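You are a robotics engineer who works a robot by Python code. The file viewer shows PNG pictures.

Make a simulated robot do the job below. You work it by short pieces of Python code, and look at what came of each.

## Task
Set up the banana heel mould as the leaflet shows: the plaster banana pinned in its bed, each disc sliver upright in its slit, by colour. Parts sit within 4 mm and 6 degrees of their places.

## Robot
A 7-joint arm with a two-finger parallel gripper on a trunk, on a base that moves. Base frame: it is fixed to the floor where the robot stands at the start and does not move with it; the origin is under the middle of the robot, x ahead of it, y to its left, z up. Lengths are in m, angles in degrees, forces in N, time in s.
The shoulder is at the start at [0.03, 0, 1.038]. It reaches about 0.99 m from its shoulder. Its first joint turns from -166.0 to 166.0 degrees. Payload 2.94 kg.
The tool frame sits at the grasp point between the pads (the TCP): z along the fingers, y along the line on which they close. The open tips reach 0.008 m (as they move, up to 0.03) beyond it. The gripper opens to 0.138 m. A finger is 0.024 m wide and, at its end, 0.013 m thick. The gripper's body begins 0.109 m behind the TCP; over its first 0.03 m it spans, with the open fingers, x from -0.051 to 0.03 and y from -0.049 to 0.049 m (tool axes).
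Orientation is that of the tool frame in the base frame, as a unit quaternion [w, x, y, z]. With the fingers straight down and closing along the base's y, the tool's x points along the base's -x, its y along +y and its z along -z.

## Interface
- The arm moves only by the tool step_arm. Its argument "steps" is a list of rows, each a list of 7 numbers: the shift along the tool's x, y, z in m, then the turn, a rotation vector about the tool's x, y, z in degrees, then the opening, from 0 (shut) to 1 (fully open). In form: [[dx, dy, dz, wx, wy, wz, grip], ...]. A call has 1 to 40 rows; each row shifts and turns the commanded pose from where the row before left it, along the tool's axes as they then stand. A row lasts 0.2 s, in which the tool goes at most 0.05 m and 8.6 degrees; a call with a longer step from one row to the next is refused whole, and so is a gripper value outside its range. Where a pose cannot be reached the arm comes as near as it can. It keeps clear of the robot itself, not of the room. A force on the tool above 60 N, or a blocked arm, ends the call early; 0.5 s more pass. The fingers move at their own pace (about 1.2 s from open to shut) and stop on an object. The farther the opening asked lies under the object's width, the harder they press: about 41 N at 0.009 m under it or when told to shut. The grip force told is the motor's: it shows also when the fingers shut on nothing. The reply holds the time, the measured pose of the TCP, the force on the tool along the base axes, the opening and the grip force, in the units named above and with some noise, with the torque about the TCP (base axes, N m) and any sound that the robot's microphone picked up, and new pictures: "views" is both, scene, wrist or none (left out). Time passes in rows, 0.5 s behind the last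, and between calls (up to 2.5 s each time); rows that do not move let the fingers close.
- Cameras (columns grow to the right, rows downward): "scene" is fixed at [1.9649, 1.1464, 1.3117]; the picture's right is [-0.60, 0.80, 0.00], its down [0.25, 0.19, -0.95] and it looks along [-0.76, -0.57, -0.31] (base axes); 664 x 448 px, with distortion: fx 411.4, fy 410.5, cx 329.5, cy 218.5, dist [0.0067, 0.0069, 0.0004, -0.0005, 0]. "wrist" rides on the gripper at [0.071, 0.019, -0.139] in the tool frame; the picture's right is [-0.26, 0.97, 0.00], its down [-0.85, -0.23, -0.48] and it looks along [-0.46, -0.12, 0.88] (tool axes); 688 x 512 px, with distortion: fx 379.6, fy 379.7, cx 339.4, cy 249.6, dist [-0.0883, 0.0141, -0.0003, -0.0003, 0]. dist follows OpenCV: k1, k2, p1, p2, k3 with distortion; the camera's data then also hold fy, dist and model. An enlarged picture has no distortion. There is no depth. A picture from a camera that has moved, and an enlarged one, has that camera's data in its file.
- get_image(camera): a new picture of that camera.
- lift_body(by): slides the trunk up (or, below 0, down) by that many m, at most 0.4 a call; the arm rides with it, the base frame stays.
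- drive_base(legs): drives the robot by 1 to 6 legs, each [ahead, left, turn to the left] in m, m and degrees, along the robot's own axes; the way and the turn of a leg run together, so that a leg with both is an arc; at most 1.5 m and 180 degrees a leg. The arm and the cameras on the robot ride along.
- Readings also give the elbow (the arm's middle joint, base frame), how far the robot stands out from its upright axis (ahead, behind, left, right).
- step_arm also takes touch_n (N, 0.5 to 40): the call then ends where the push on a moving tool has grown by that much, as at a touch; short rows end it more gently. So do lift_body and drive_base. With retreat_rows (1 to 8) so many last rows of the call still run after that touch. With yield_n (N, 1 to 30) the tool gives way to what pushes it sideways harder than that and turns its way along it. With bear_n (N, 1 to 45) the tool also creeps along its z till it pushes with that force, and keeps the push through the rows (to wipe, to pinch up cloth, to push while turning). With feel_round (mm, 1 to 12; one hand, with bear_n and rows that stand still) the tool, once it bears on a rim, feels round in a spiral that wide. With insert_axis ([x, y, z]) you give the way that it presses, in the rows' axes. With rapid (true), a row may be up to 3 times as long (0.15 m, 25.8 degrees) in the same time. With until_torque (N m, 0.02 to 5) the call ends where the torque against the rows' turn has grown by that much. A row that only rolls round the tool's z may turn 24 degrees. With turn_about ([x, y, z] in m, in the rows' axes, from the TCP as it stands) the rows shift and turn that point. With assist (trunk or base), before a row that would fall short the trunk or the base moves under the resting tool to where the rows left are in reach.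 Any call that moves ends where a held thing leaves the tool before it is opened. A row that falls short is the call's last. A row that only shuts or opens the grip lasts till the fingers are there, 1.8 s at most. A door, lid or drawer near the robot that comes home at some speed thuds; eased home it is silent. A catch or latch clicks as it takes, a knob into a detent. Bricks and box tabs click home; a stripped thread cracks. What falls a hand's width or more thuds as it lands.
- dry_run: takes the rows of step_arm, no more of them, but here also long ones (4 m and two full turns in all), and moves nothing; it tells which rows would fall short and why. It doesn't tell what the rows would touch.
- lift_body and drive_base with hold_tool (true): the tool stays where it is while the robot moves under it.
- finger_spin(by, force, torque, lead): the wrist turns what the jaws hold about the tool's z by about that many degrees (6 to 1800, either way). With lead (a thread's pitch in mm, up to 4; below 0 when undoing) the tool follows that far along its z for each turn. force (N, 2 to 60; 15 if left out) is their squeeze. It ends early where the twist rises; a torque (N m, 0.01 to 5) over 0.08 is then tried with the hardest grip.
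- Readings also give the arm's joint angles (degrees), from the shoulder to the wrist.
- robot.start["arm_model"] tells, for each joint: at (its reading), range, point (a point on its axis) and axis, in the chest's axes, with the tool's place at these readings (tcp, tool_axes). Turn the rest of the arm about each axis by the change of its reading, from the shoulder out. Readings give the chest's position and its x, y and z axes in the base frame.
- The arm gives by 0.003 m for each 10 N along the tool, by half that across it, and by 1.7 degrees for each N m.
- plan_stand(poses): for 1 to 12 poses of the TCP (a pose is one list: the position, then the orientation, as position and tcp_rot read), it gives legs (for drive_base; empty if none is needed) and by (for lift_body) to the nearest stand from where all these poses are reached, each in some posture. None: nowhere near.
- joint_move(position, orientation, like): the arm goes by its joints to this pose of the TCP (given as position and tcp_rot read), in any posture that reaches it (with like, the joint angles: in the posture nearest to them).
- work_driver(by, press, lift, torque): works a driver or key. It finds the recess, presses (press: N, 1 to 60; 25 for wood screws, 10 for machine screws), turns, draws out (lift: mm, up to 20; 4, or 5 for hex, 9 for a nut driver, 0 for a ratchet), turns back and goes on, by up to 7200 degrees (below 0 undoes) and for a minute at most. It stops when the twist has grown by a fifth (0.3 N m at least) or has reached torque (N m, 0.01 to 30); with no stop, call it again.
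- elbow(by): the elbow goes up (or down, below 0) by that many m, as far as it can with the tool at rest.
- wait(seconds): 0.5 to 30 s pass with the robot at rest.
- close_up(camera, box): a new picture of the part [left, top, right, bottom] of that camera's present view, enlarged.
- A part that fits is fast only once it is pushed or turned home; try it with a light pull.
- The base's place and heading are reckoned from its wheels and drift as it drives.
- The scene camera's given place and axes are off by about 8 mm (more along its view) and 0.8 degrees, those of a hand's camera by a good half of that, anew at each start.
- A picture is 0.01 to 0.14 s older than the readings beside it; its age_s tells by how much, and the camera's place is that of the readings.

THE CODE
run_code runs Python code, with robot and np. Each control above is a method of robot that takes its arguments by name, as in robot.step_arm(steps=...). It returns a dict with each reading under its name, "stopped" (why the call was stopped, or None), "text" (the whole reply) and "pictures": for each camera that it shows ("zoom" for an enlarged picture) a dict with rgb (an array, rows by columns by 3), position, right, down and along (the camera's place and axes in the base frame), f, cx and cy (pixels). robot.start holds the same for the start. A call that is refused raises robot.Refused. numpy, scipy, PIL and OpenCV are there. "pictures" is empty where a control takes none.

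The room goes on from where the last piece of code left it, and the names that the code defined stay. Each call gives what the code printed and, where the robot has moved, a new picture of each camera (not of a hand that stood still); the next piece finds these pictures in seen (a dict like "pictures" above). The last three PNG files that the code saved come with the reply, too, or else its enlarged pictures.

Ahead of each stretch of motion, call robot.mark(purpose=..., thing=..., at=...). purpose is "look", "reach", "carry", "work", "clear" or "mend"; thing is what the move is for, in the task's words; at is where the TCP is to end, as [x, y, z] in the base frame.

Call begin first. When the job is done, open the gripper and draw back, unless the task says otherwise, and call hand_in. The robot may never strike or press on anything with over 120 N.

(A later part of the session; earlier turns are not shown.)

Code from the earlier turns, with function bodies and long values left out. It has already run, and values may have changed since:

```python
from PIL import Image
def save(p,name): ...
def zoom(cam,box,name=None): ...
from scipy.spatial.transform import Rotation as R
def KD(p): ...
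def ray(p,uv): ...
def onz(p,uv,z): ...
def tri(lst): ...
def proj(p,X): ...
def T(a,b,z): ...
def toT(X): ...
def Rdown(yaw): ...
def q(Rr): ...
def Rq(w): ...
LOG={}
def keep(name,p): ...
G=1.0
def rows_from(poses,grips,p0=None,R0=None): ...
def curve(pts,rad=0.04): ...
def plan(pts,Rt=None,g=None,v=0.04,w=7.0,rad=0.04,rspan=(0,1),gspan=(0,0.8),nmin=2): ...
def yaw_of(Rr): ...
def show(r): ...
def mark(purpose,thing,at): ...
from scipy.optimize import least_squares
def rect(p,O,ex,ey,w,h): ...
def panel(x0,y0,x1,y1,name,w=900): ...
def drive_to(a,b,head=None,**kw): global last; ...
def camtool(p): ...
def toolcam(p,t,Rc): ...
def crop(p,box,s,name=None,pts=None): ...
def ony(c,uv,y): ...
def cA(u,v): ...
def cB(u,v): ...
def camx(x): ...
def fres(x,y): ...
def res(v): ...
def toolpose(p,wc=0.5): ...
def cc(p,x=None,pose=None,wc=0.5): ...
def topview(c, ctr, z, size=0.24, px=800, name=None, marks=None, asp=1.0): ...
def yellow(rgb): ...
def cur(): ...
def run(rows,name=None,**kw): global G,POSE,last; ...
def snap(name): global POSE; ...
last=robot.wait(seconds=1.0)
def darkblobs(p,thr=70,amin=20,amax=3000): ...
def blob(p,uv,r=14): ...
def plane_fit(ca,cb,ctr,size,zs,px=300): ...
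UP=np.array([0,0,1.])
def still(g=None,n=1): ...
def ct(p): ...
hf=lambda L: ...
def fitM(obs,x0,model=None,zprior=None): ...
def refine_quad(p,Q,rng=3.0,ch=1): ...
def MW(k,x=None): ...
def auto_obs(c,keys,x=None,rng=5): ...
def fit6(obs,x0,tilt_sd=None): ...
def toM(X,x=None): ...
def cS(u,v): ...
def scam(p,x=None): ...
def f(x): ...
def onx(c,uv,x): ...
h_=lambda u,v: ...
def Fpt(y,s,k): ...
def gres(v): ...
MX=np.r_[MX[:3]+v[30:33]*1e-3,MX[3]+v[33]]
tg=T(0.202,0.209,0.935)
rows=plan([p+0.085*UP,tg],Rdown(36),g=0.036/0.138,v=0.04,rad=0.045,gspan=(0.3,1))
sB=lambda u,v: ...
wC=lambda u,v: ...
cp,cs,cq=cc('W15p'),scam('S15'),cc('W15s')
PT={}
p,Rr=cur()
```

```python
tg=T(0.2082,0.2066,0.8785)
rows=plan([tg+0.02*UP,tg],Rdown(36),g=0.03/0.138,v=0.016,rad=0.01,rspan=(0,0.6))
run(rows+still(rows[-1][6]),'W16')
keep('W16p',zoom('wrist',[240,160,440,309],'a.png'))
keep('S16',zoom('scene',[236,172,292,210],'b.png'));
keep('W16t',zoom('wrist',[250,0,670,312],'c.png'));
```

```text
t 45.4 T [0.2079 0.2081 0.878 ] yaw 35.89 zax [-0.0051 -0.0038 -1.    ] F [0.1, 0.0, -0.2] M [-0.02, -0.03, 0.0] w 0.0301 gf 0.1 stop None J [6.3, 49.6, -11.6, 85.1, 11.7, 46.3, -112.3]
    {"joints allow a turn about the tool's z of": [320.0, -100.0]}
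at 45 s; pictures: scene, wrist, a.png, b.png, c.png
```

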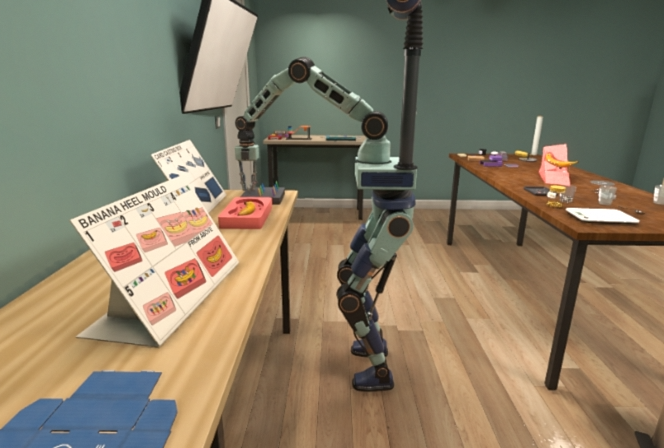

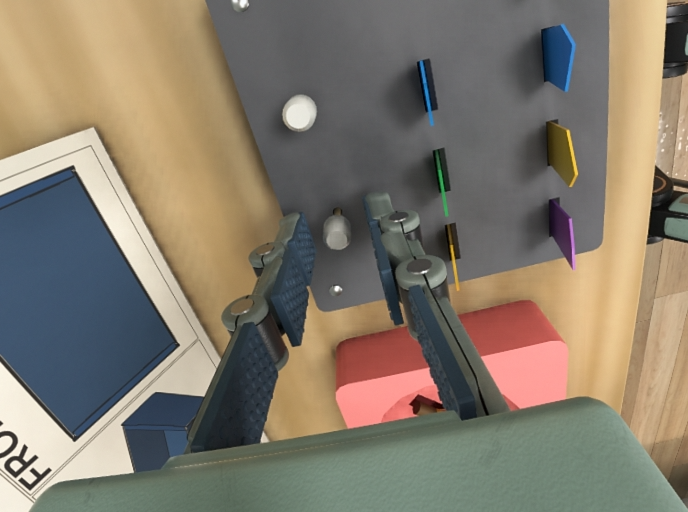

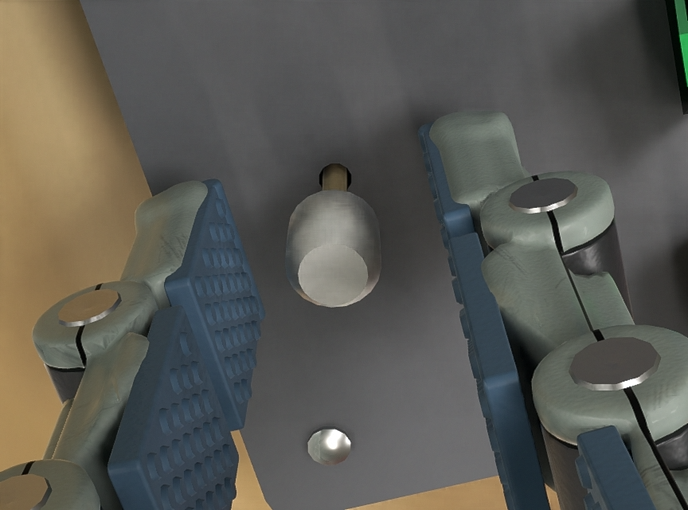

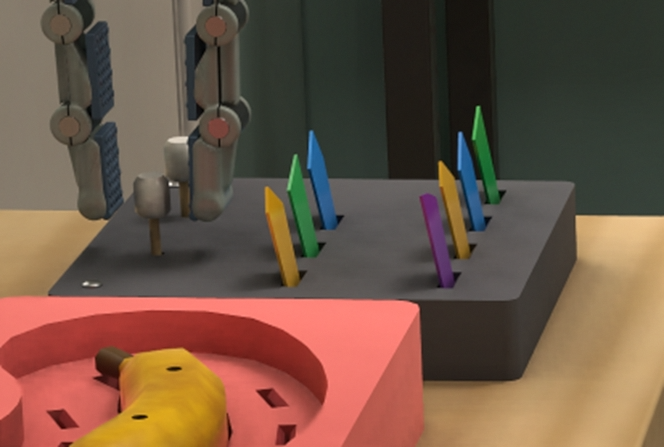

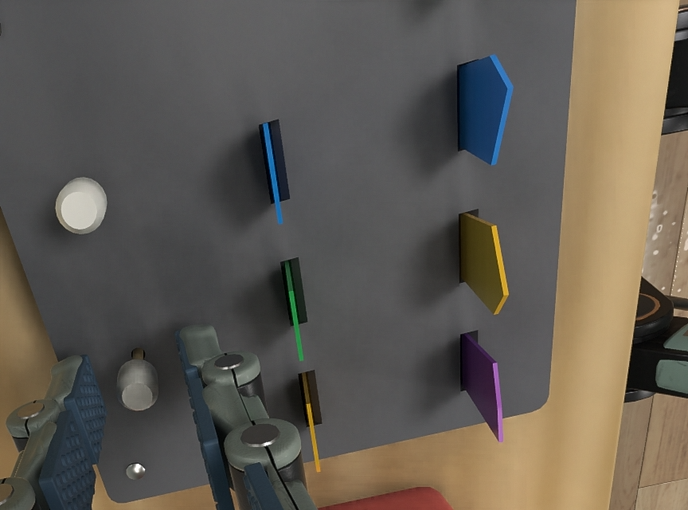

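```python
c=cc('W16p'); p,Rr=cur(); print(toT(p),Rr.apply([0,0,1]))
top=onz(c,(332.5,275),0.8635); hole=onz(c,(335.3,178.5),0.8315)
print(toT(top),toT(hole),Rr.inv().apply(top-p),Rr.inv().apply(hole-p))
print(toT(tri([(c,(332.5,275)),(cp,h_(470,871))])[0]))
crop(c,[270,150,400,320],6,'a.png')
ctt=cc('W16t')
for n,a,b in [('bF peak',wC(522,268),(510,86)),('p near',wC(545,939),(501,441)),('p slot',wC(514,730),(477.5,330))]: X,e=tri([(cq,a),(ctt,b)]); print(n,toT(X),e[0])
```

```text
[0.2079 0.2072 0.8781] [-0.0054 -0.0043 -1.    ]
[0.209  0.2084 0.8635] [0.2073 0.2076 0.8315] [-0.0011 -0.0012  0.0146] [ 0.0003 -0.0004  0.0466]
[0.2043 0.2063 0.8741]
bF peak [0.1505 0.0889 0.8547] 4.03854057691083e-06
p near [0.2584 0.0927 0.8625] 0.0005669842345848079
p slot [0.2355 0.0797 0.8219] 0.0005791237934634019
at 45 s; pictures: a.png
```

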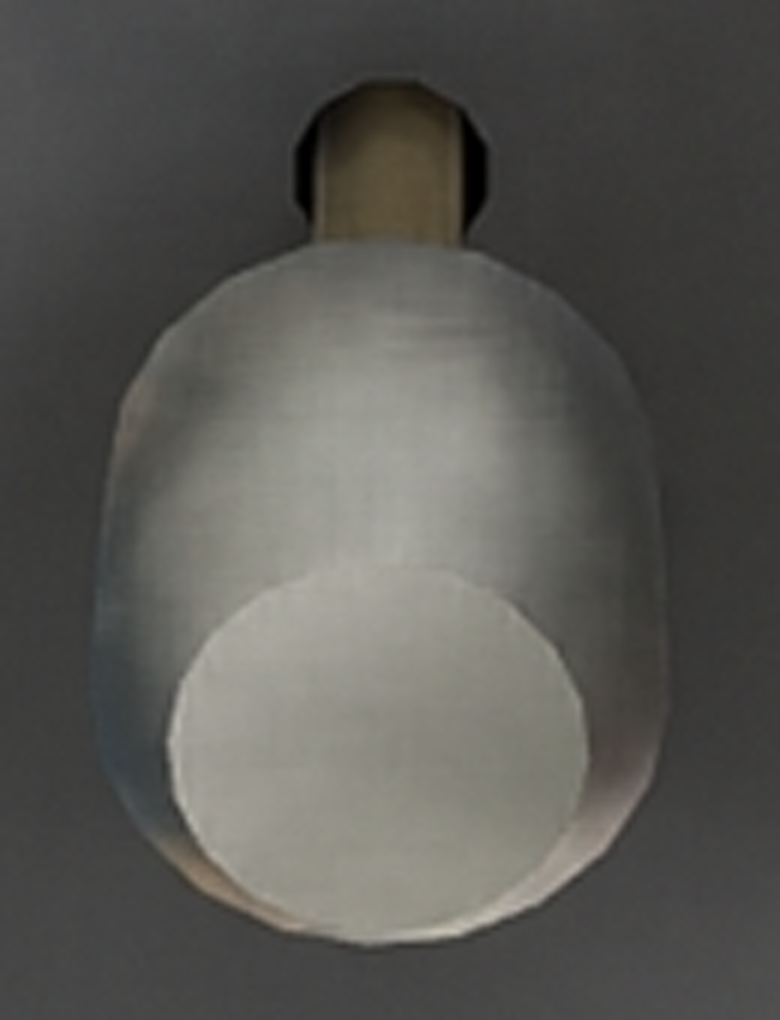

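```python
g=0.007/0.138
run([[0,-0.0006,0,0,0,0,g]]+still(g,2),'W17')
keep('W17p',zoom('wrist',[240,160,440,309],'c.png'))
assert 0.010<last['width']<0.016
HB=[R.from_euler('z',MX[3],degrees=True).apply(np.array(x)*1e-3)+MX[:3] for x in ([-27.7,0.1,21.8],[30.4,0.1,21.8])]
p,Rr=cur(); tg=HB[0].copy(); tg[2]=0.944
mark('carry','pin',np.r_[tg[:2],0.885])
rows=plan([p+0.08*UP,tg+0.018*UP,tg],Rdown(36),v=0.03,rad=0.035,rspan=(0.3,0.8))
run(rows+still(),'W18')
keep('W18p',zoom('wrist',[250,140,430,274],'a.png'))
keep('W18m',zoom('wrist',[170,40,570,337]))
keep('S18',zoom('scene',[222,176,278,214],'b.png'));
```

```text
t 46.6 T [0.2079 0.2082 0.8779] yaw 35.89 zax [-0.0051 -0.0038 -1.    ] F [-0.7, -0.4, -0.4] M [-0.04, 0.03, -0.01] w 0.0138 gf 26.3 stop None J [6.3, 49.6, -11.5, 85.1, 11.7, 46.3, -112.3]
    {'mean force': [-0.17, 0.12, -0.39], "joints allow a turn about the tool's z of": [320.0, -100.0]}
t 49.7 T [0.4397 0.1542 0.9438] yaw 36.11 zax [ 0.0032  0.0031 -1.    ] F [0.0, 0.5, 0.4] M [-0.02, 0.0, 0.01] w 0.0138 gf 25.8 stop None J [-17.9, 34.7, -10.1, 100.0, 8.5, 46.1, -87.1]
    {"joints allow a turn about the tool's z of": [300.0, -140.0]}
at 50 s; pictures: scene, wrist, c.png, a.png, b.png
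```

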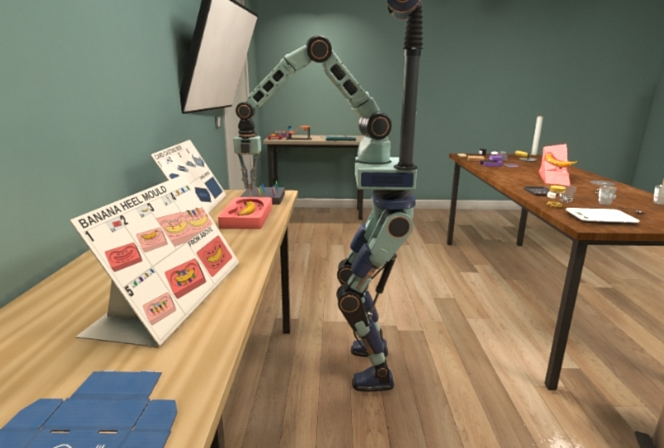

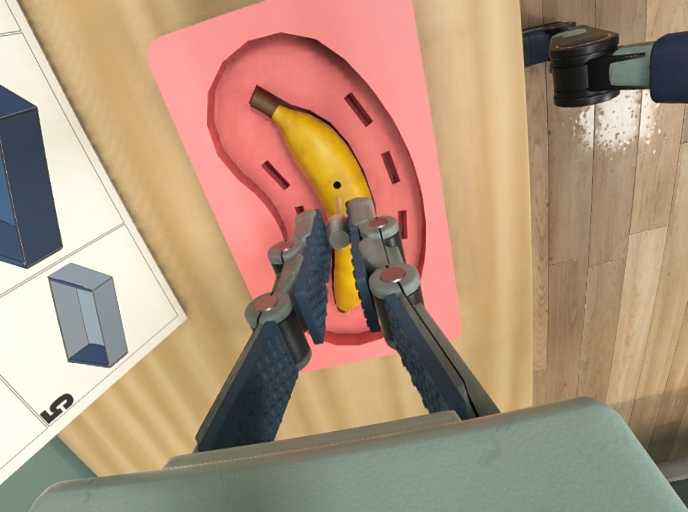

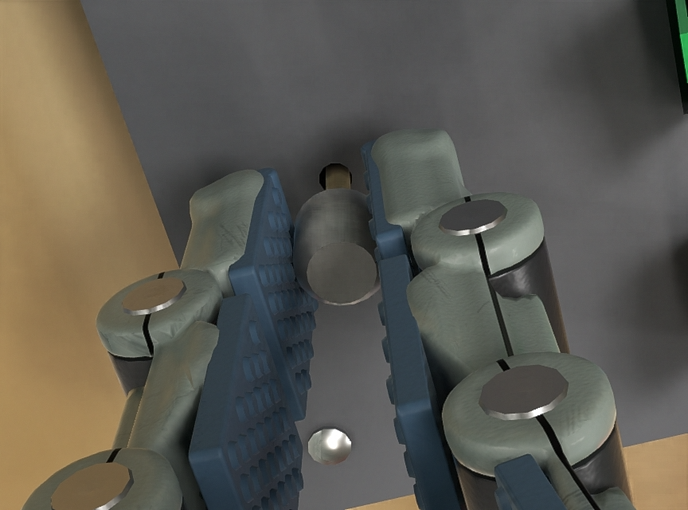

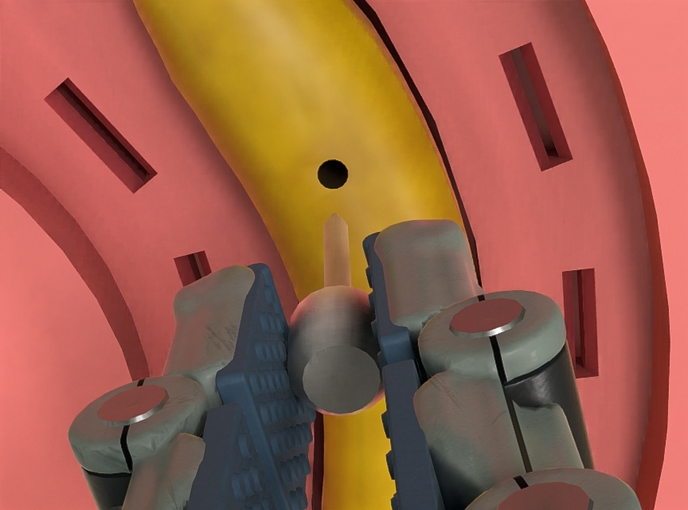

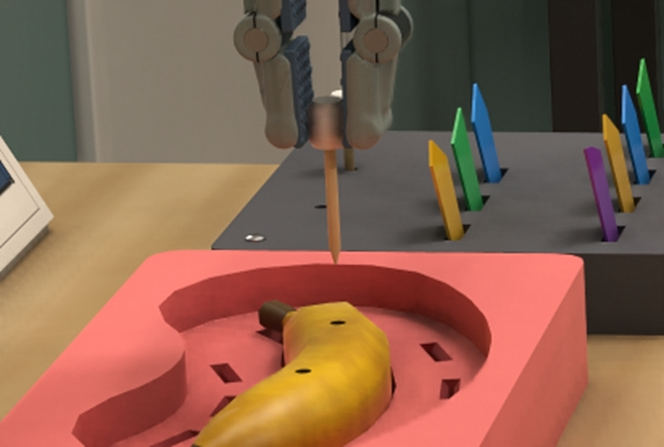

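```python
def locM(view,items,rng=6,verbose=True):
    p0,R0=toolpose(LOG[view],0.5); obs=[]
    for pn,keys in items: obs+=[(pn,)+o[1:] for o in auto_obs(cc(pn),keys,rng=rng*LOG[pn]['f']/1000)]
    def pose(d): return (p0+d[:3]*1e-3,R.from_rotvec(d[3:],degrees=True)*R0)
    def f(d):
        out=list(d[:3]/1.0)+list(d[3:]/0.12)
        for pn,k,idx,L in obs: out+=list((proj(cc(pn,None,pose(d)),MW(k)[idx])-L).ravel()/0.5)
        return out
    s=least_squares(f,np.zeros(6),loss='soft_l1',f_scale=1.5)
    if verbose: print('loc',s.x,'rms %.2f max %.1f'%(np.sqrt(np.mean(s.fun**2)),np.abs(s.fun).max()))
    return pose(s.x)
P18=locM('W18',[('W18p',['B0','F1']),('W18m',['F0','F1','B0'])])
c=cc('W18p',None,P18); cs=scam('S18')
for n,a,b in [('hole',blob(c,(332,173),24),blob(cs,(337,322),10)),('tip',(336,211.5),(336,264.5)),('top',(341.5,379.5),(326,100))]:
    X,e=tri([(c,a),(cs,b)]); print(n,toM(onz(c,a,X[2]))*1e3,'%.4f'%e[0],P18[1].inv().apply(onz(c,a,X[2])-P18[0])*1e3)
print(toM(P18[0])*1e3,P18[1].apply([0,0,1]))
a=crop(c,[290,140,390,300],5); b=crop(cs,[290,180,390,340],5); Image.fromarray(np.hstack([a,b])).save('a.png')
```

```text
loc [ 0.4667  0.4785  0.3055 -0.0228 -0.0072  0.0149] rms 0.44 max 0.9
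hole [-27.5785   0.1352  21.8299] 0.0001 [ 0.5288 -0.6289 92.8558]
tip [-27.899    0.783   42.2556] 0.0001 [ 0.7558  0.0576 72.4301]
top [-26.3239   0.8488 100.171 ] 0.0001 [-1.078   0.2238 14.5225]
[-27.4657   0.5941 114.6881] [ 0.0025  0.0041 -1.    ]
at 50 s; pictures: a.png
```

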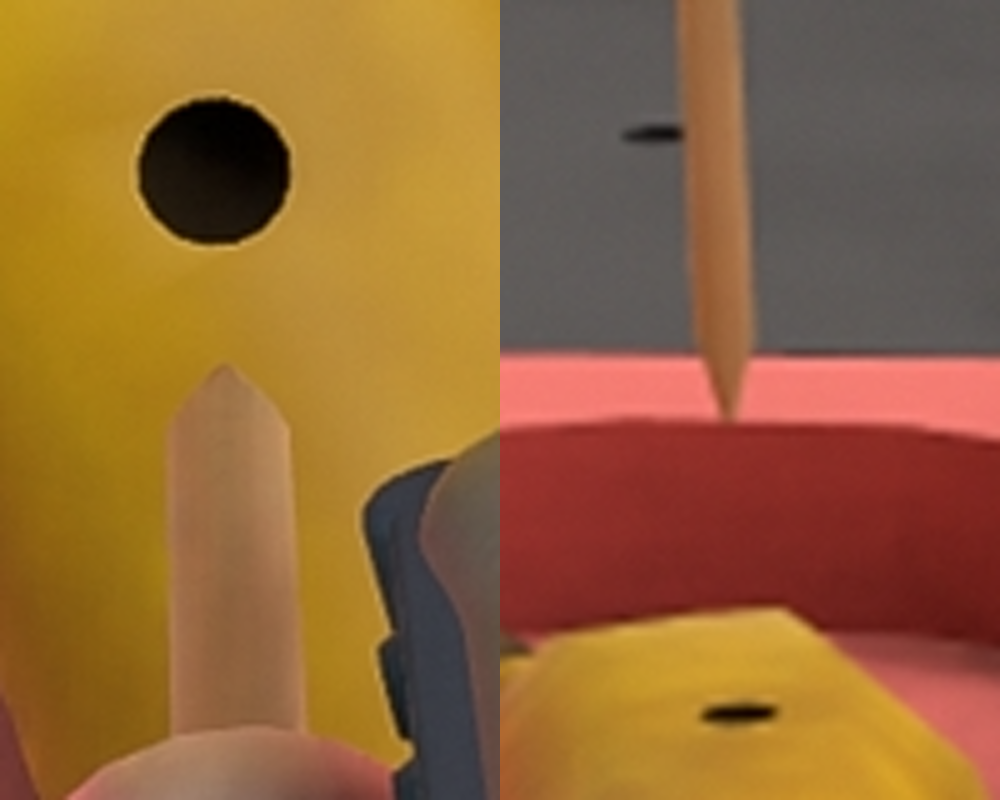

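```python
def fromM(x): return R.from_euler('z',MX[3],degrees=True).apply(np.array(x,float)*1e-3)+MX[:3]
def align(a,b):
    a=a/np.linalg.norm(a); b=b/np.linalg.norm(b); ax=np.cross(a,b); s=np.linalg.norm(ax)
    return R.from_rotvec(ax/max(s,1e-12)*np.arctan2(s,a@b))
tipT=np.array([0.756,0.058,72.43])*1e-3; topT=np.array([-1.078,0.224,14.52])*1e-3
POSE=P18; Rn=align(POSE[1].apply(tipT-topT),-UP)*POSE[1]
tg=fromM([-28.0,0.1,24.5])-Rn.apply(tipT)
rows=plan([tg],Rn,v=0.006,rspan=(0,1))
run(rows+still(),'W19')
keep('W19p',zoom('wrist',[250,140,430,274],'a.png'))
keep('W19m',zoom('wrist',[170,40,570,337]))
keep('S19',zoom('scene',[222,176,278,214],'b.png'))
POSE=locM('W19',[('W19m',['F0','F1','B0'])])
print('tip',toM(POSE[0]+POSE[1].apply(tipT))*1e3,'top',toM(POSE[0]+POSE[1].apply(topT))*1e3)
```

```text
t 51.2 T [0.437  0.1553 0.9268] yaw 36.25 zax [ 0.0185  0.0208 -0.9996] F [0.4, -0.5, -0.3] M [-0.02, 0.0, -0.01] w 0.0138 gf 26.1 stop None J [-16.1, 36.5, -8.8, 100.3, 9.8, 44.0, -88.9]
    {"joints allow a turn about the tool's z of": [300.0, -140.0]}
loc [ 0.7205  0.6707  0.5752  0.0093 -0.0183  0.0186] rms 0.32 max 0.7
tip [-28.2033  -0.0799  24.7605] top [-27.9432  -0.2648  82.6989]
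at 51 s; pictures: scene, wrist, a.png, b.png
```

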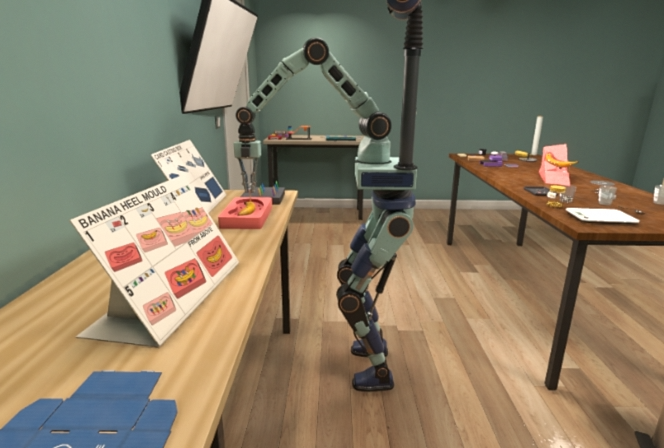

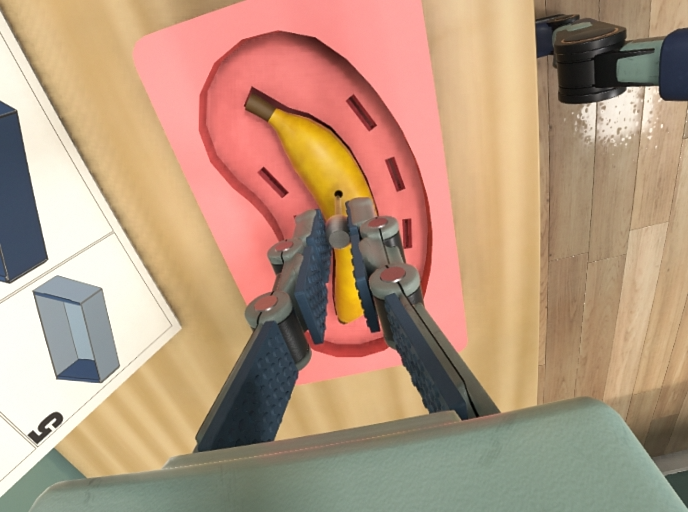

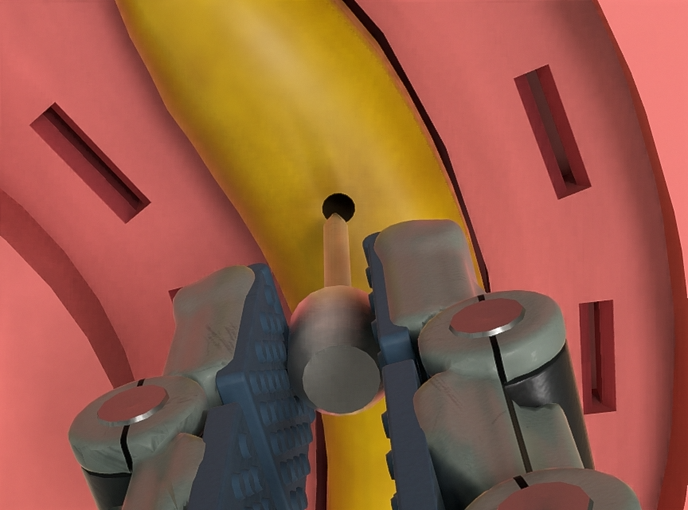

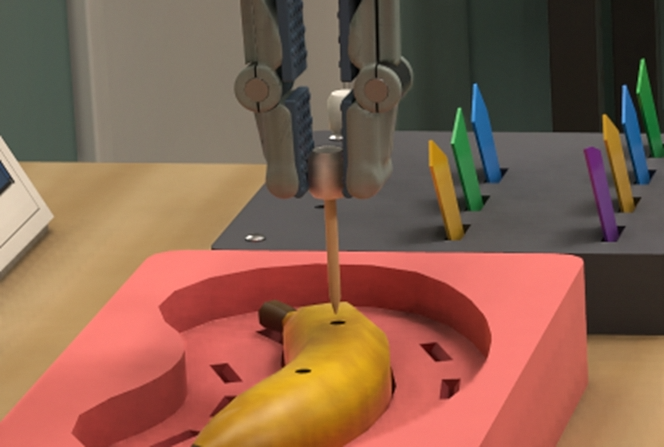

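```python
def wrows(ds,g=None):
    Rr=cur()[1]; return [[float(x) for x in Rr.inv().apply(d)]+[0,0,0,float(G if g is None else g)] for d in ds]
def dM(x): return R.from_euler('z',MX[3],degrees=True).apply(np.array(x,float)*1e-3)
ds=[dM([0,0.05,-3])]*2+[dM([-0.1,0,-4.5])]*6+[dM([0,0,-2.5])]*3+[dM([0,0,-1.5])]*4
mark('work','pin',cur()[0]-0.044*UP)
run(wrows(ds),'W20',touch_n=7)
keep('W20m',zoom('wrist',[170,40,570,337],'a.png'))
keep('S20',zoom('scene',[222,176,278,214],'b.png'))
POSE=locM('W20',[('W20m',['F0','F1','B0'])])
print('tip',toM(POSE[0]+POSE[1].apply(tipT))*1e3,'top',toM(POSE[0]+POSE[1].apply(topT))*1e3)
```

```text
t 54.5 T [0.437  0.1553 0.8812] yaw 36.25 zax [ 0.0191  0.0189 -0.9996] F [0.6, 0.3, 2.4] M [-0.01, 0.03, -0.02] w 0.0138 gf 25.9 stop None J [-15.9, 41.4, -8.7, 100.7, 11.7, 38.9, -90.6]
    {"joints allow a turn about the tool's z of": [300.0, -140.0]}
loc [ 0.2894  0.0717  0.9542 -0.0057 -0.0014 -0.0153] rms 0.30 max 1.0
tip [-29.2094  -0.1689 -20.1825] top [-28.9188  -0.2431  37.756 ]
at 55 s; pictures: scene, wrist, a.png, b.png
```

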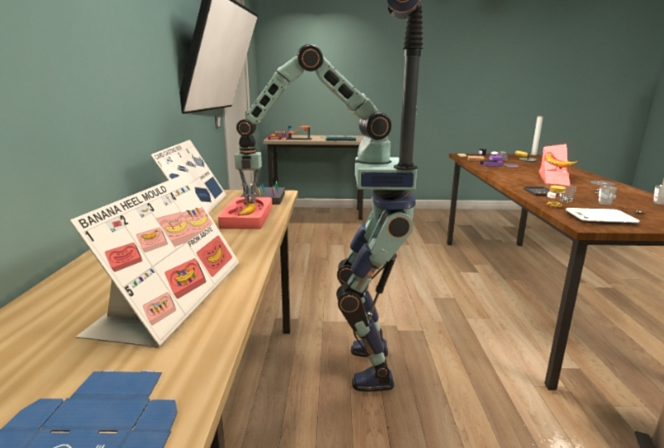

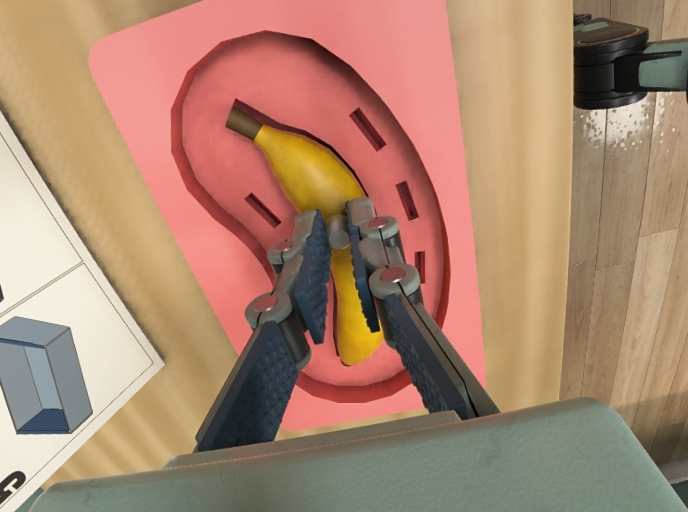

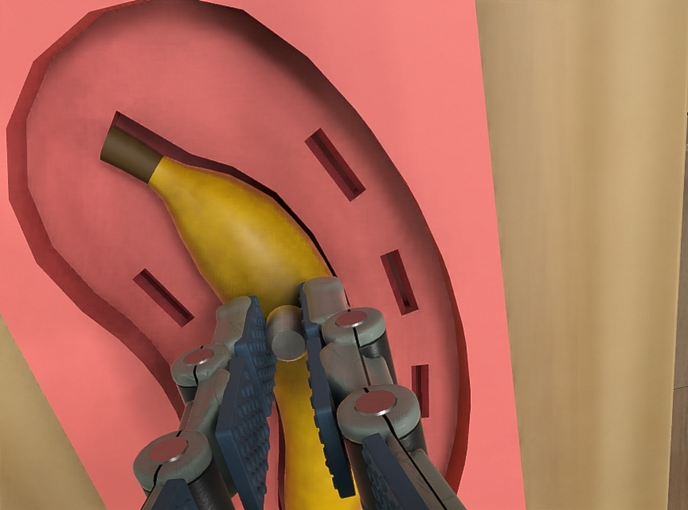

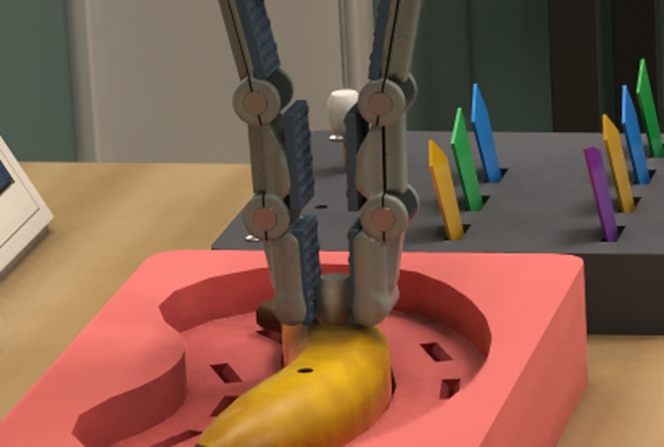

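```python
run(wrows([dM([0,0,-0.7])]*3)+still(None,2),'W21')
keep('W21m',zoom('wrist',[170,40,570,337]))
keep('S21',zoom('scene',[222,176,278,214],'b.png'))
keep('W21p',zoom('wrist',[250,140,430,274],'a.png'))
POSE=locM('W21',[('W21m',['F0','F1','B0'])])
print('tip',toM(POSE[0]+POSE[1].apply(tipT))*1e3,'top',toM(POSE[0]+POSE[1].apply(topT))*1e3)
```

```text
t 55.6 T [0.4369 0.1554 0.8811] yaw 36.25 zax [ 0.0191  0.0189 -0.9996] F [-0.6, 0.3, 9.4] M [0.03, 0.04, -0.03] w 0.0138 gf 25.6 stop None J [-15.8, 41.5, -8.7, 100.6, 11.7, 38.8, -90.6]
    {'mean force': [-0.5, 0.88, 9.02], "joints allow a turn about the tool's z of": [300.0, -140.0]}
loc [ 0.3013  0.0764  0.9479 -0.0123 -0.0054 -0.0123] rms 0.31 max 0.9
tip [-29.2127  -0.26   -20.2705] top [-28.9287  -0.2976  37.668 ]
at 56 s; pictures: scene, wrist, b.png, a.png
```

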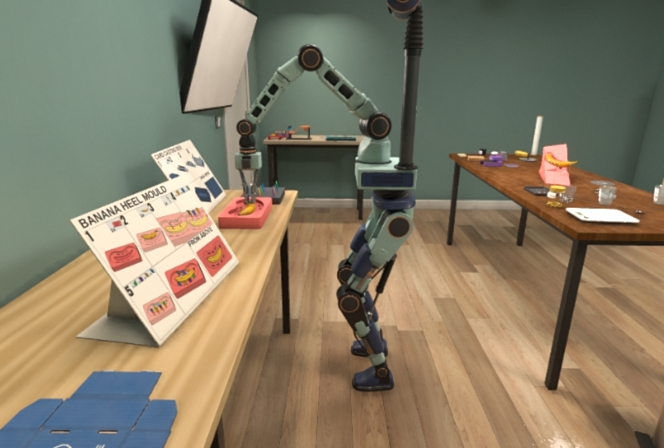

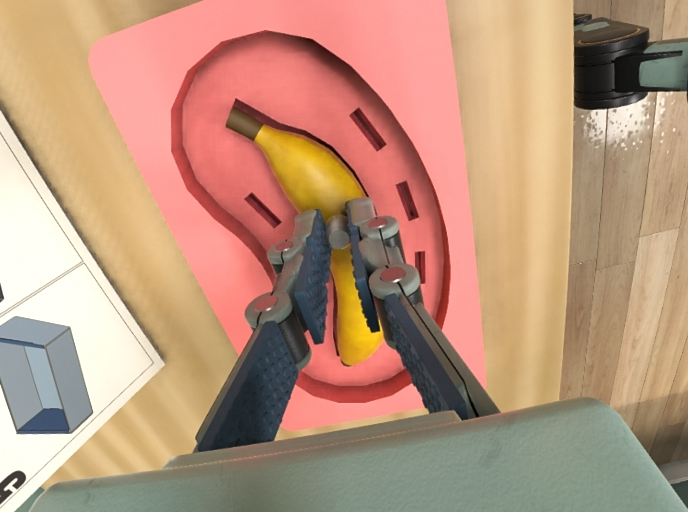

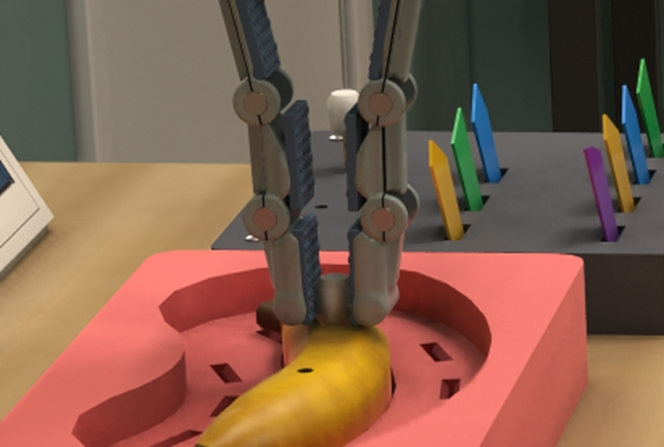

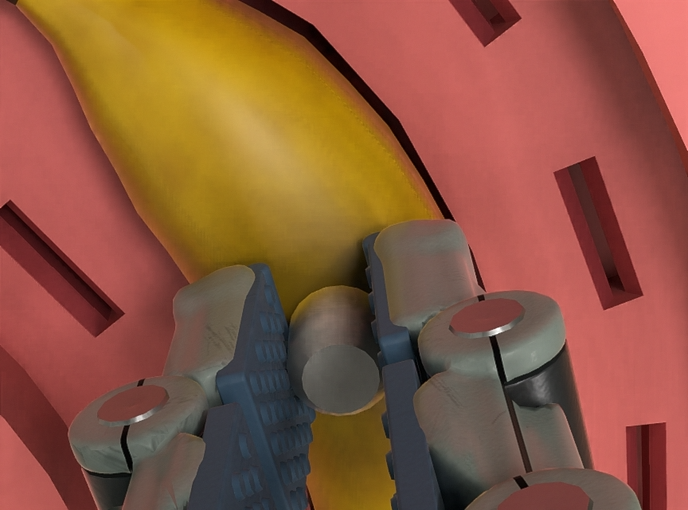

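```python
g=0.03/0.138
mark('clear','pin',cur()[0]+0.05*UP)
run(wrows([dM([0,0,2.3])])+still(g,1),'W22')
keep('S22',zoom('scene',[222,176,278,214],'c.png'))
POSE=None; p,Rr=cur(); tg=T(0.1483,0.2085,0.879)
mark('reach','second pin',tg)
rows=plan([p+0.055*UP,tg+0.057*UP,tg],Rdown(36),v=0.035,rad=0.025,rspan=(0.1,0.7))
run(rows+still(),'W23')
keep('W23p',zoom('wrist',[240,160,440,309],'a.png'))
keep('S23',zoom('scene',[236,172,292,210]));
keep('W23t',zoom('wrist',[270,60,670,357],'b.png'));
```

```text
t 56.4 T [0.4368 0.1552 0.8794] yaw 36.14 zax [ 0.0191  0.0189 -0.9996] F [-0.8, 0.2, 0.0] M [0.04, -0.03, 0.0] w 0.0299 gf 0.0 stop None J [-15.8, 41.5, -8.7, 100.8, 11.7, 38.6, -90.6]
    {"joints allow a turn about the tool's z of": [300.0, -140.0]}
t 59.6 T [0.1473 0.2065 0.8793] yaw 36.00 zax [ 0.0069 -0.002  -1.    ] F [-0.3, -0.2, -0.5] M [-0.02, 0.01, -0.01] w 0.0299 gf 0.1 stop None J [13.4, 51.6, -10.4, 80.2, 11.2, 49.0, -117.8]
    {"joints allow a turn about the tool's z of": [320.0, -90.0]}
at 60 s; pictures: scene, wrist, c.png, a.png, b.png
```

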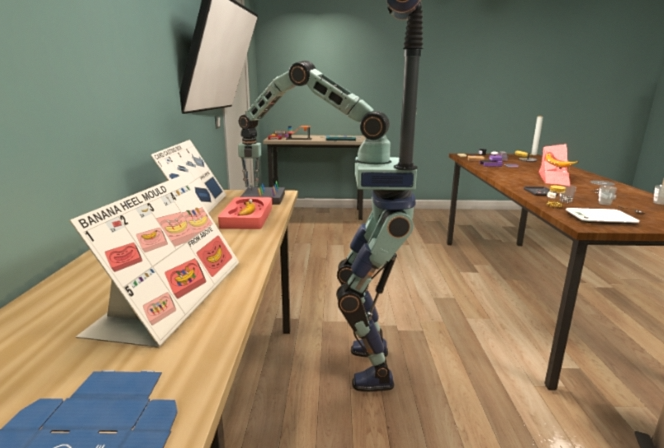

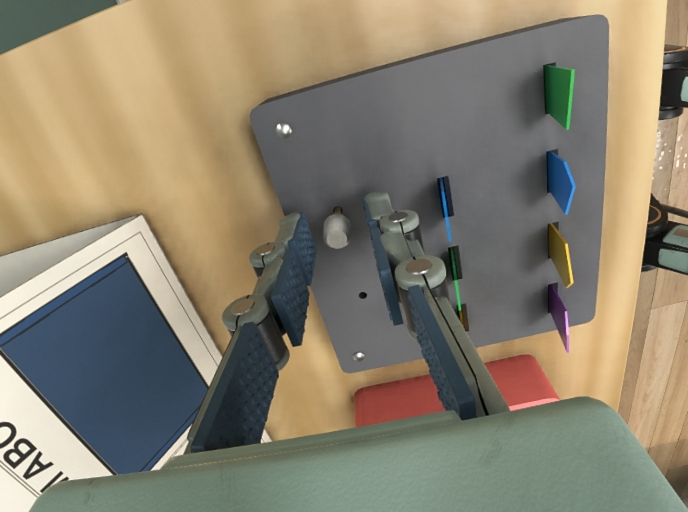

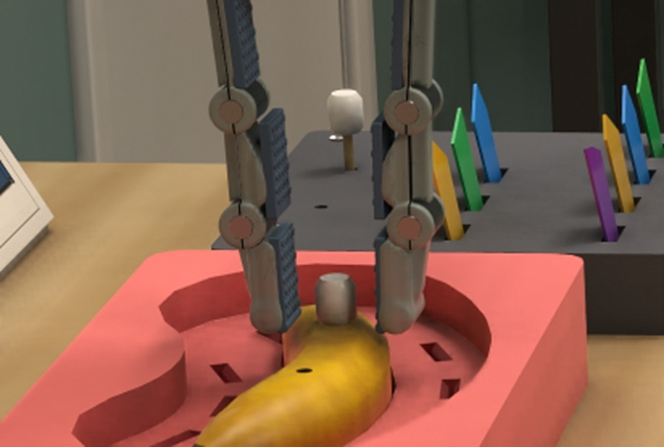

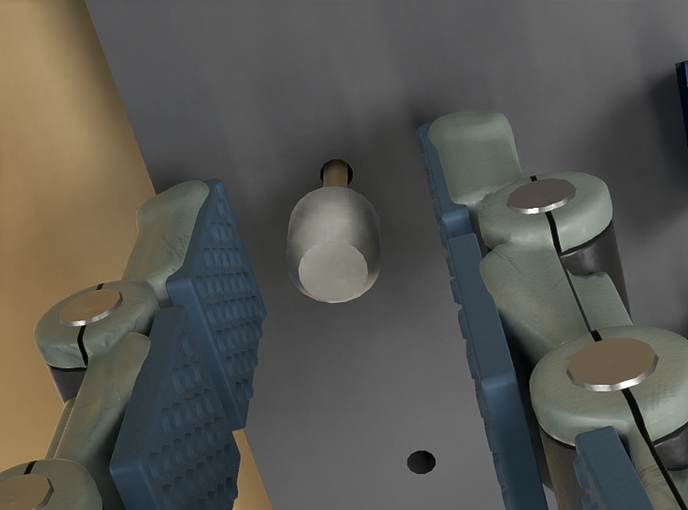

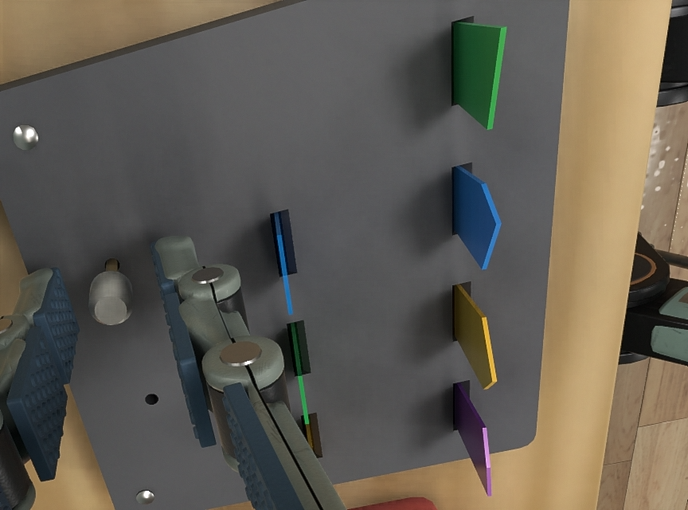

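```python
g=0.007/0.138
run([[0,-0.0006,0,0,0,0,g]]+still(g,1),'W24')
assert 0.010<last['width']<0.016
p,Rr=cur(); Rn=align(Rdown(36).apply(tipT-topT),-UP)*Rdown(36)
tg=fromM([29.5,0,33])-Rn.apply(tipT)
mark('carry','second pin',np.r_[tg[:2],0.882])
a=p.copy(); a[2]=0.972; b=tg.copy(); b[2]=0.972
rows=plan([a,b,tg],Rn,v=0.032,rad=0.035,rspan=(0.3,0.8))
run(rows+still(),'W25')
keep('W25p',zoom('wrist',[250,140,430,274],'a.png'))
keep('W25m',zoom('wrist',[150,0,550,297],'c.png'))
keep('S25',zoom('scene',[222,176,278,214],'b.png'));
```

```text
t 60.7 T [0.1491 0.2077 0.8794] yaw 36.00 zax [ 0.0063 -0.     -1.    ] F [-0.7, -0.5, -1.0] M [0.0, -0.01, 0.0] w 0.014 gf 24.2 stop None J [13.3, 51.7, -10.5, 80.0, 11.2, 49.1, -117.6]
    {"joints allow a turn about the tool's z of": [320.0, -90.0]}
t 64.6 T [0.4939 0.1554 0.934 ] yaw 35.74 zax [ 0.0217  0.0238 -0.9995] F [-0.3, 0.0, 0.0] M [-0.02, 0.01, -0.01] w 0.014 gf 24.5 stop None J [-22.2, 37.2, -9.2, 97.1, 10.2, 46.4, -82.6]
    {"joints allow a turn about the tool's z of": [290.0, -140.0]}
at 65 s; pictures: scene, wrist, a.png, c.png, b.png
```

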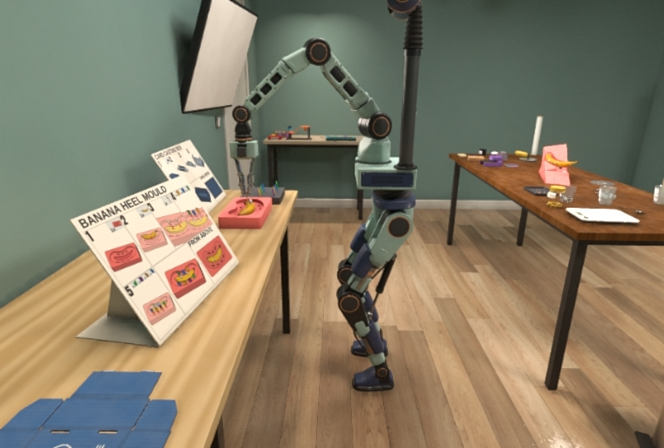

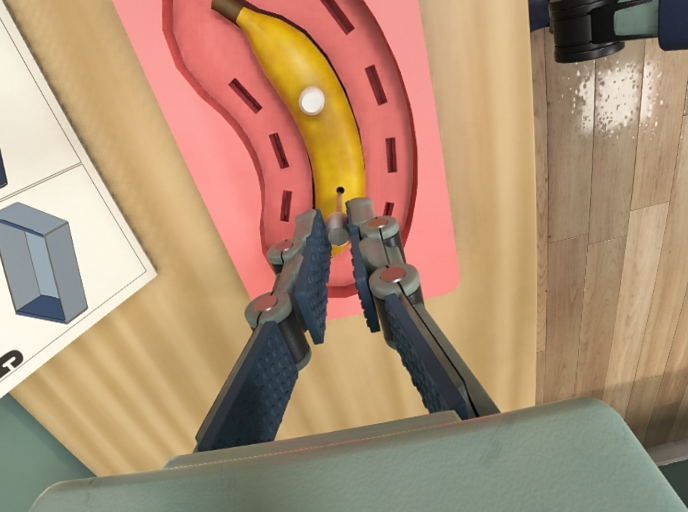

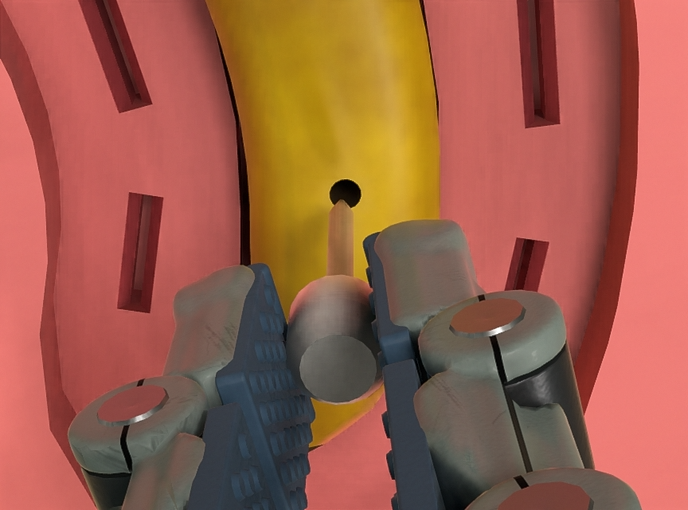

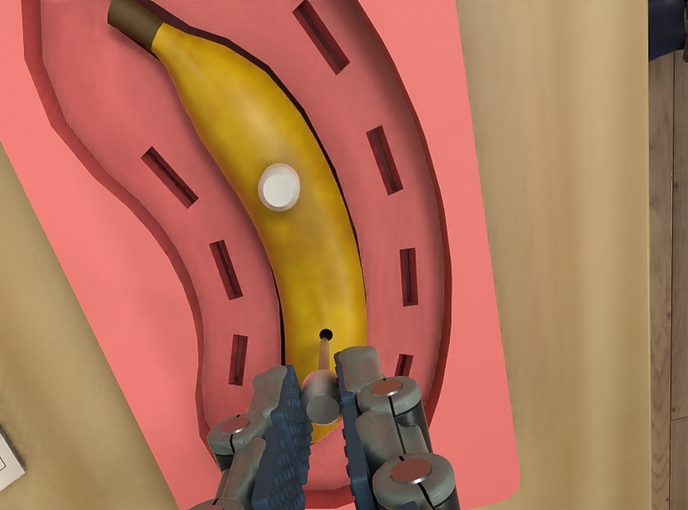

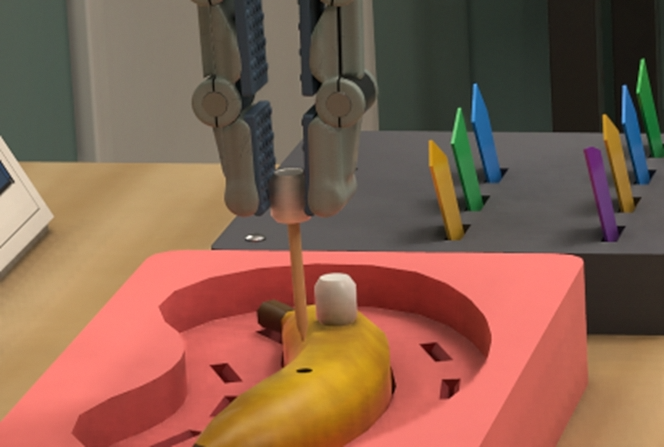

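```python
POSE=locM('W25',[('W25p',['B2']),('W25m',['F1','F2','B0','B1','B2'])])
c=cc('W25p',None,POSE); cs=scam('S25'); o={}
for n,a,b in [('hole',(345.2,193.5),blob(cs,(304,370),10)),('tip',(341.5,199.5),(302.5,344)),('top',(338.5,368.5),(287,173))]:
    X,e=tri([(c,a),(cs,b)]); X=onz(c,a,X[2]); o[n]=X; print(n,toM(X)*1e3,'%.4f'%e[0],POSE[1].inv().apply(X-POSE[0])*1e3)
print(np.linalg.norm(o['tip']-o['top']))
a=crop(c,[290,140,390,300],5); b=crop(cs,[260,240,360,400],5); Image.fromarray(np.hstack([a,b])).save('a.png')
```

```text
loc [-0.2483 -0.0751  1.4249 -0.0081 -0.03    0.0066] rms 0.37 max 1.4
hole [30.0652  0.4908 21.7114] 0.0001 [-0.5969  1.3278 84.093 ]
tip [27.7819  0.2825 30.1096] 0.0002 [ 1.413   1.1788 75.6239]
top [28.077  -1.4342 88.4742] 0.0002 [-0.7746 -0.0837 17.2879]
0.058390613493174315
at 65 s; pictures: a.png
```

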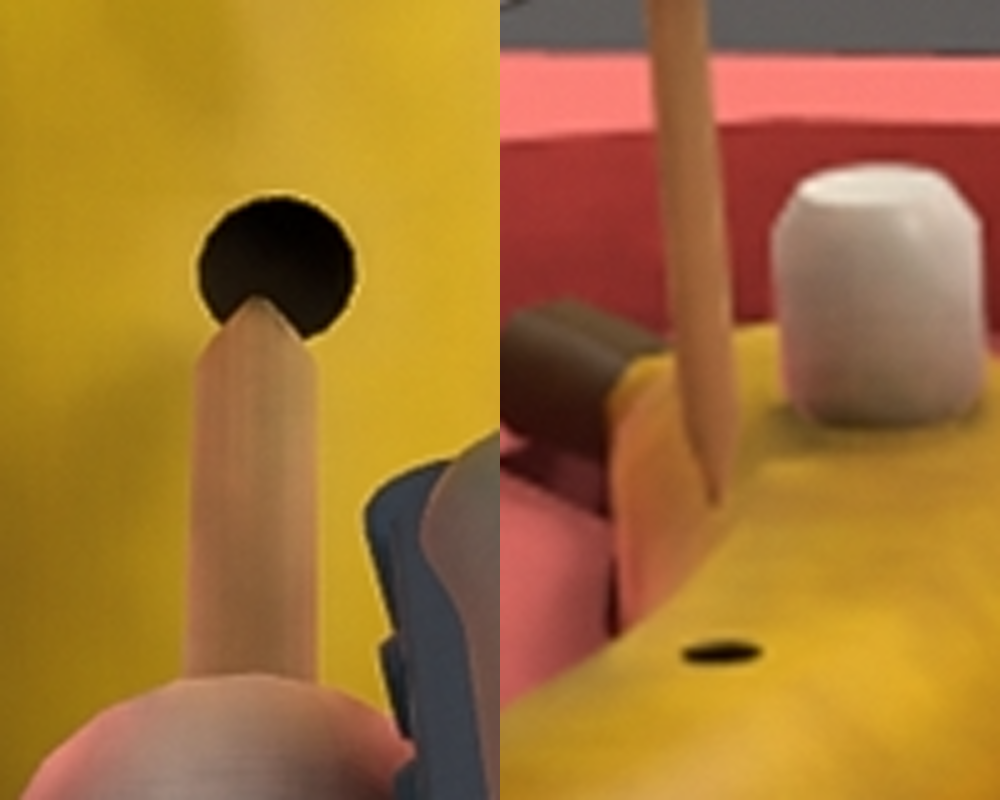

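```python
tipT=np.array([1.45,1.19,75.45])*1e-3; topT=np.array([-0.82,-0.09,17.4])*1e-3
Rn=align(POSE[1].apply(tipT-topT),-UP)*POSE[1]
tg=fromM([29.8,0.3,23.5])-Rn.apply(tipT)
run(plan([tg],Rn,v=0.004)+still(),'W26')
keep('W26p',zoom('wrist',[250,140,430,274],'a.png'))
keep('W26m',zoom('wrist',[150,0,550,297]))
keep('S26',zoom('scene',[222,176,278,214],'b.png'))
POSE=locM('W26',[('W26p',['B2']),('W26m',['F1','F2','B0','B1','B2'])])
print('tip',toM(POSE[0]+POSE[1].apply(tipT))*1e3,'top',toM(POSE[0]+POSE[1].apply(topT))*1e3)
```

```text
t 65.5 T [0.4958 0.1527 0.9276] yaw 35.81 zax [ 0.0469  0.0046 -0.9989] F [-0.6, 0.3, 0.5] M [-0.05, 0.01, -0.01] w 0.014 gf 23.8 stop None J [-22.2, 36.5, -8.8, 100.0, 10.6, 42.4, -82.9]
    {"joints allow a turn about the tool's z of": [290.0, -140.0]}
loc [-0.4451  0.0209  0.357  -0.0007 -0.0147 -0.007 ] rms 0.31 max 1.0
tip [28.9764  1.256  23.0489] top [28.9111  1.3576 81.1572]
at 66 s; pictures: scene, wrist, a.png, b.png
```

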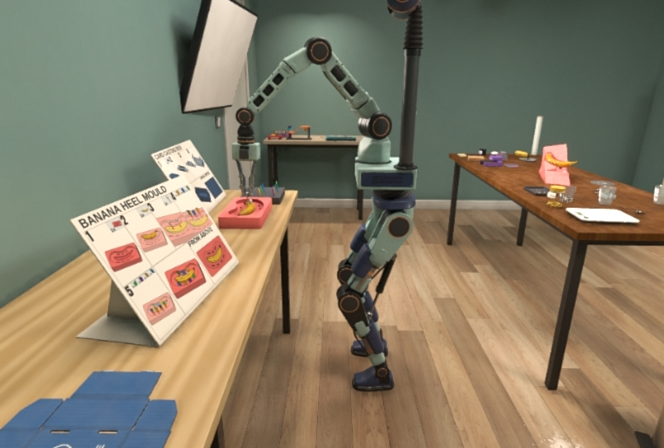

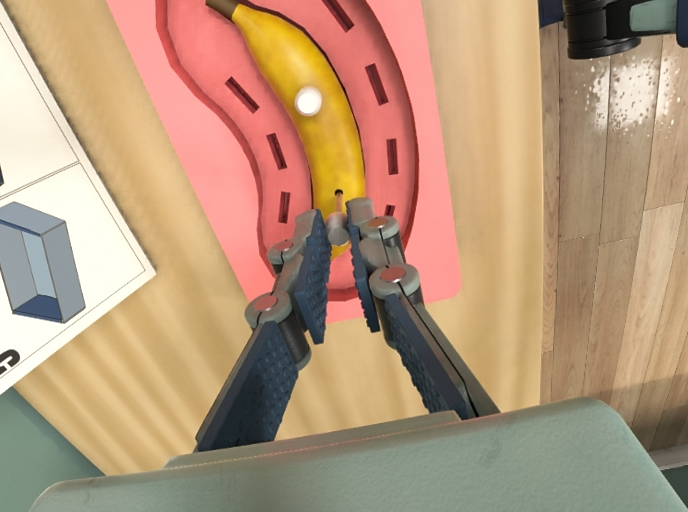

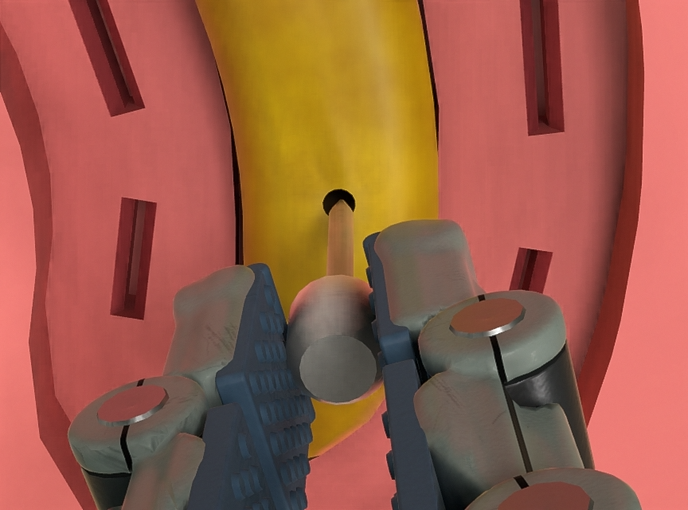

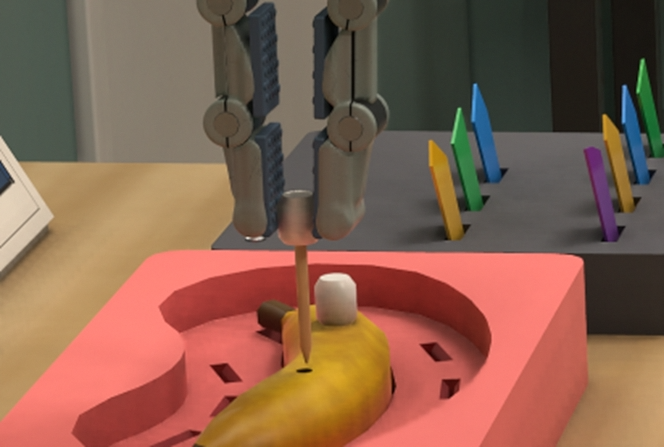

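```python
ds=[dM([0.4,-0.6,-1.5]),dM([0.2,-0.4,-2.5]),dM([0,0,-3])]+[dM([0,0,-4.5])]*5+[dM([0,0,-3])]*3+[dM([0,0,-1.7])]*3+[dM([0,0,-1.1])]*2
print(sum(ds))
mark('work','second pin',cur()[0]-0.044*UP)
run(wrows(ds)+still(None,2),'W27',touch_n=10)
keep('W27m',zoom('wrist',[130,0,530,297],'a.png'))
keep('S27',zoom('scene',[222,176,278,214],'b.png'))
POSE=locM('W27',[('W27m',['F1','F2','B0','B1'])])
print('tip',toM(POSE[0]+POSE[1].apply(tipT))*1e3,'top',toM(POSE[0]+POSE[1].apply(topT))*1e3)
```

```text
[ 0.0011 -0.0005 -0.0458]
t 69.3 T [0.4964 0.1543 0.8841] yaw 35.92 zax [ 0.0487  0.0053 -0.9988] F [0.4, 0.9, 4.0] M [0.04, 0.01, 0.01] w 0.014 gf 24.0 stop None J [-21.1, 41.5, -7.3, 100.0, 11.2, 37.4, -83.5]
    {'mean force': [-0.05, 0.35, 4.25], "joints allow a turn about the tool's z of": [290.0, -140.0]}
loc [-0.1409  0.5818  0.0482  0.0214  0.003  -0.0139] rms 0.37 max 1.5
tip [ 30.4285   0.1337 -21.1126] top [30.2811  0.2424 36.9956]
at 69 s; pictures: scene, wrist, a.png, b.png
```

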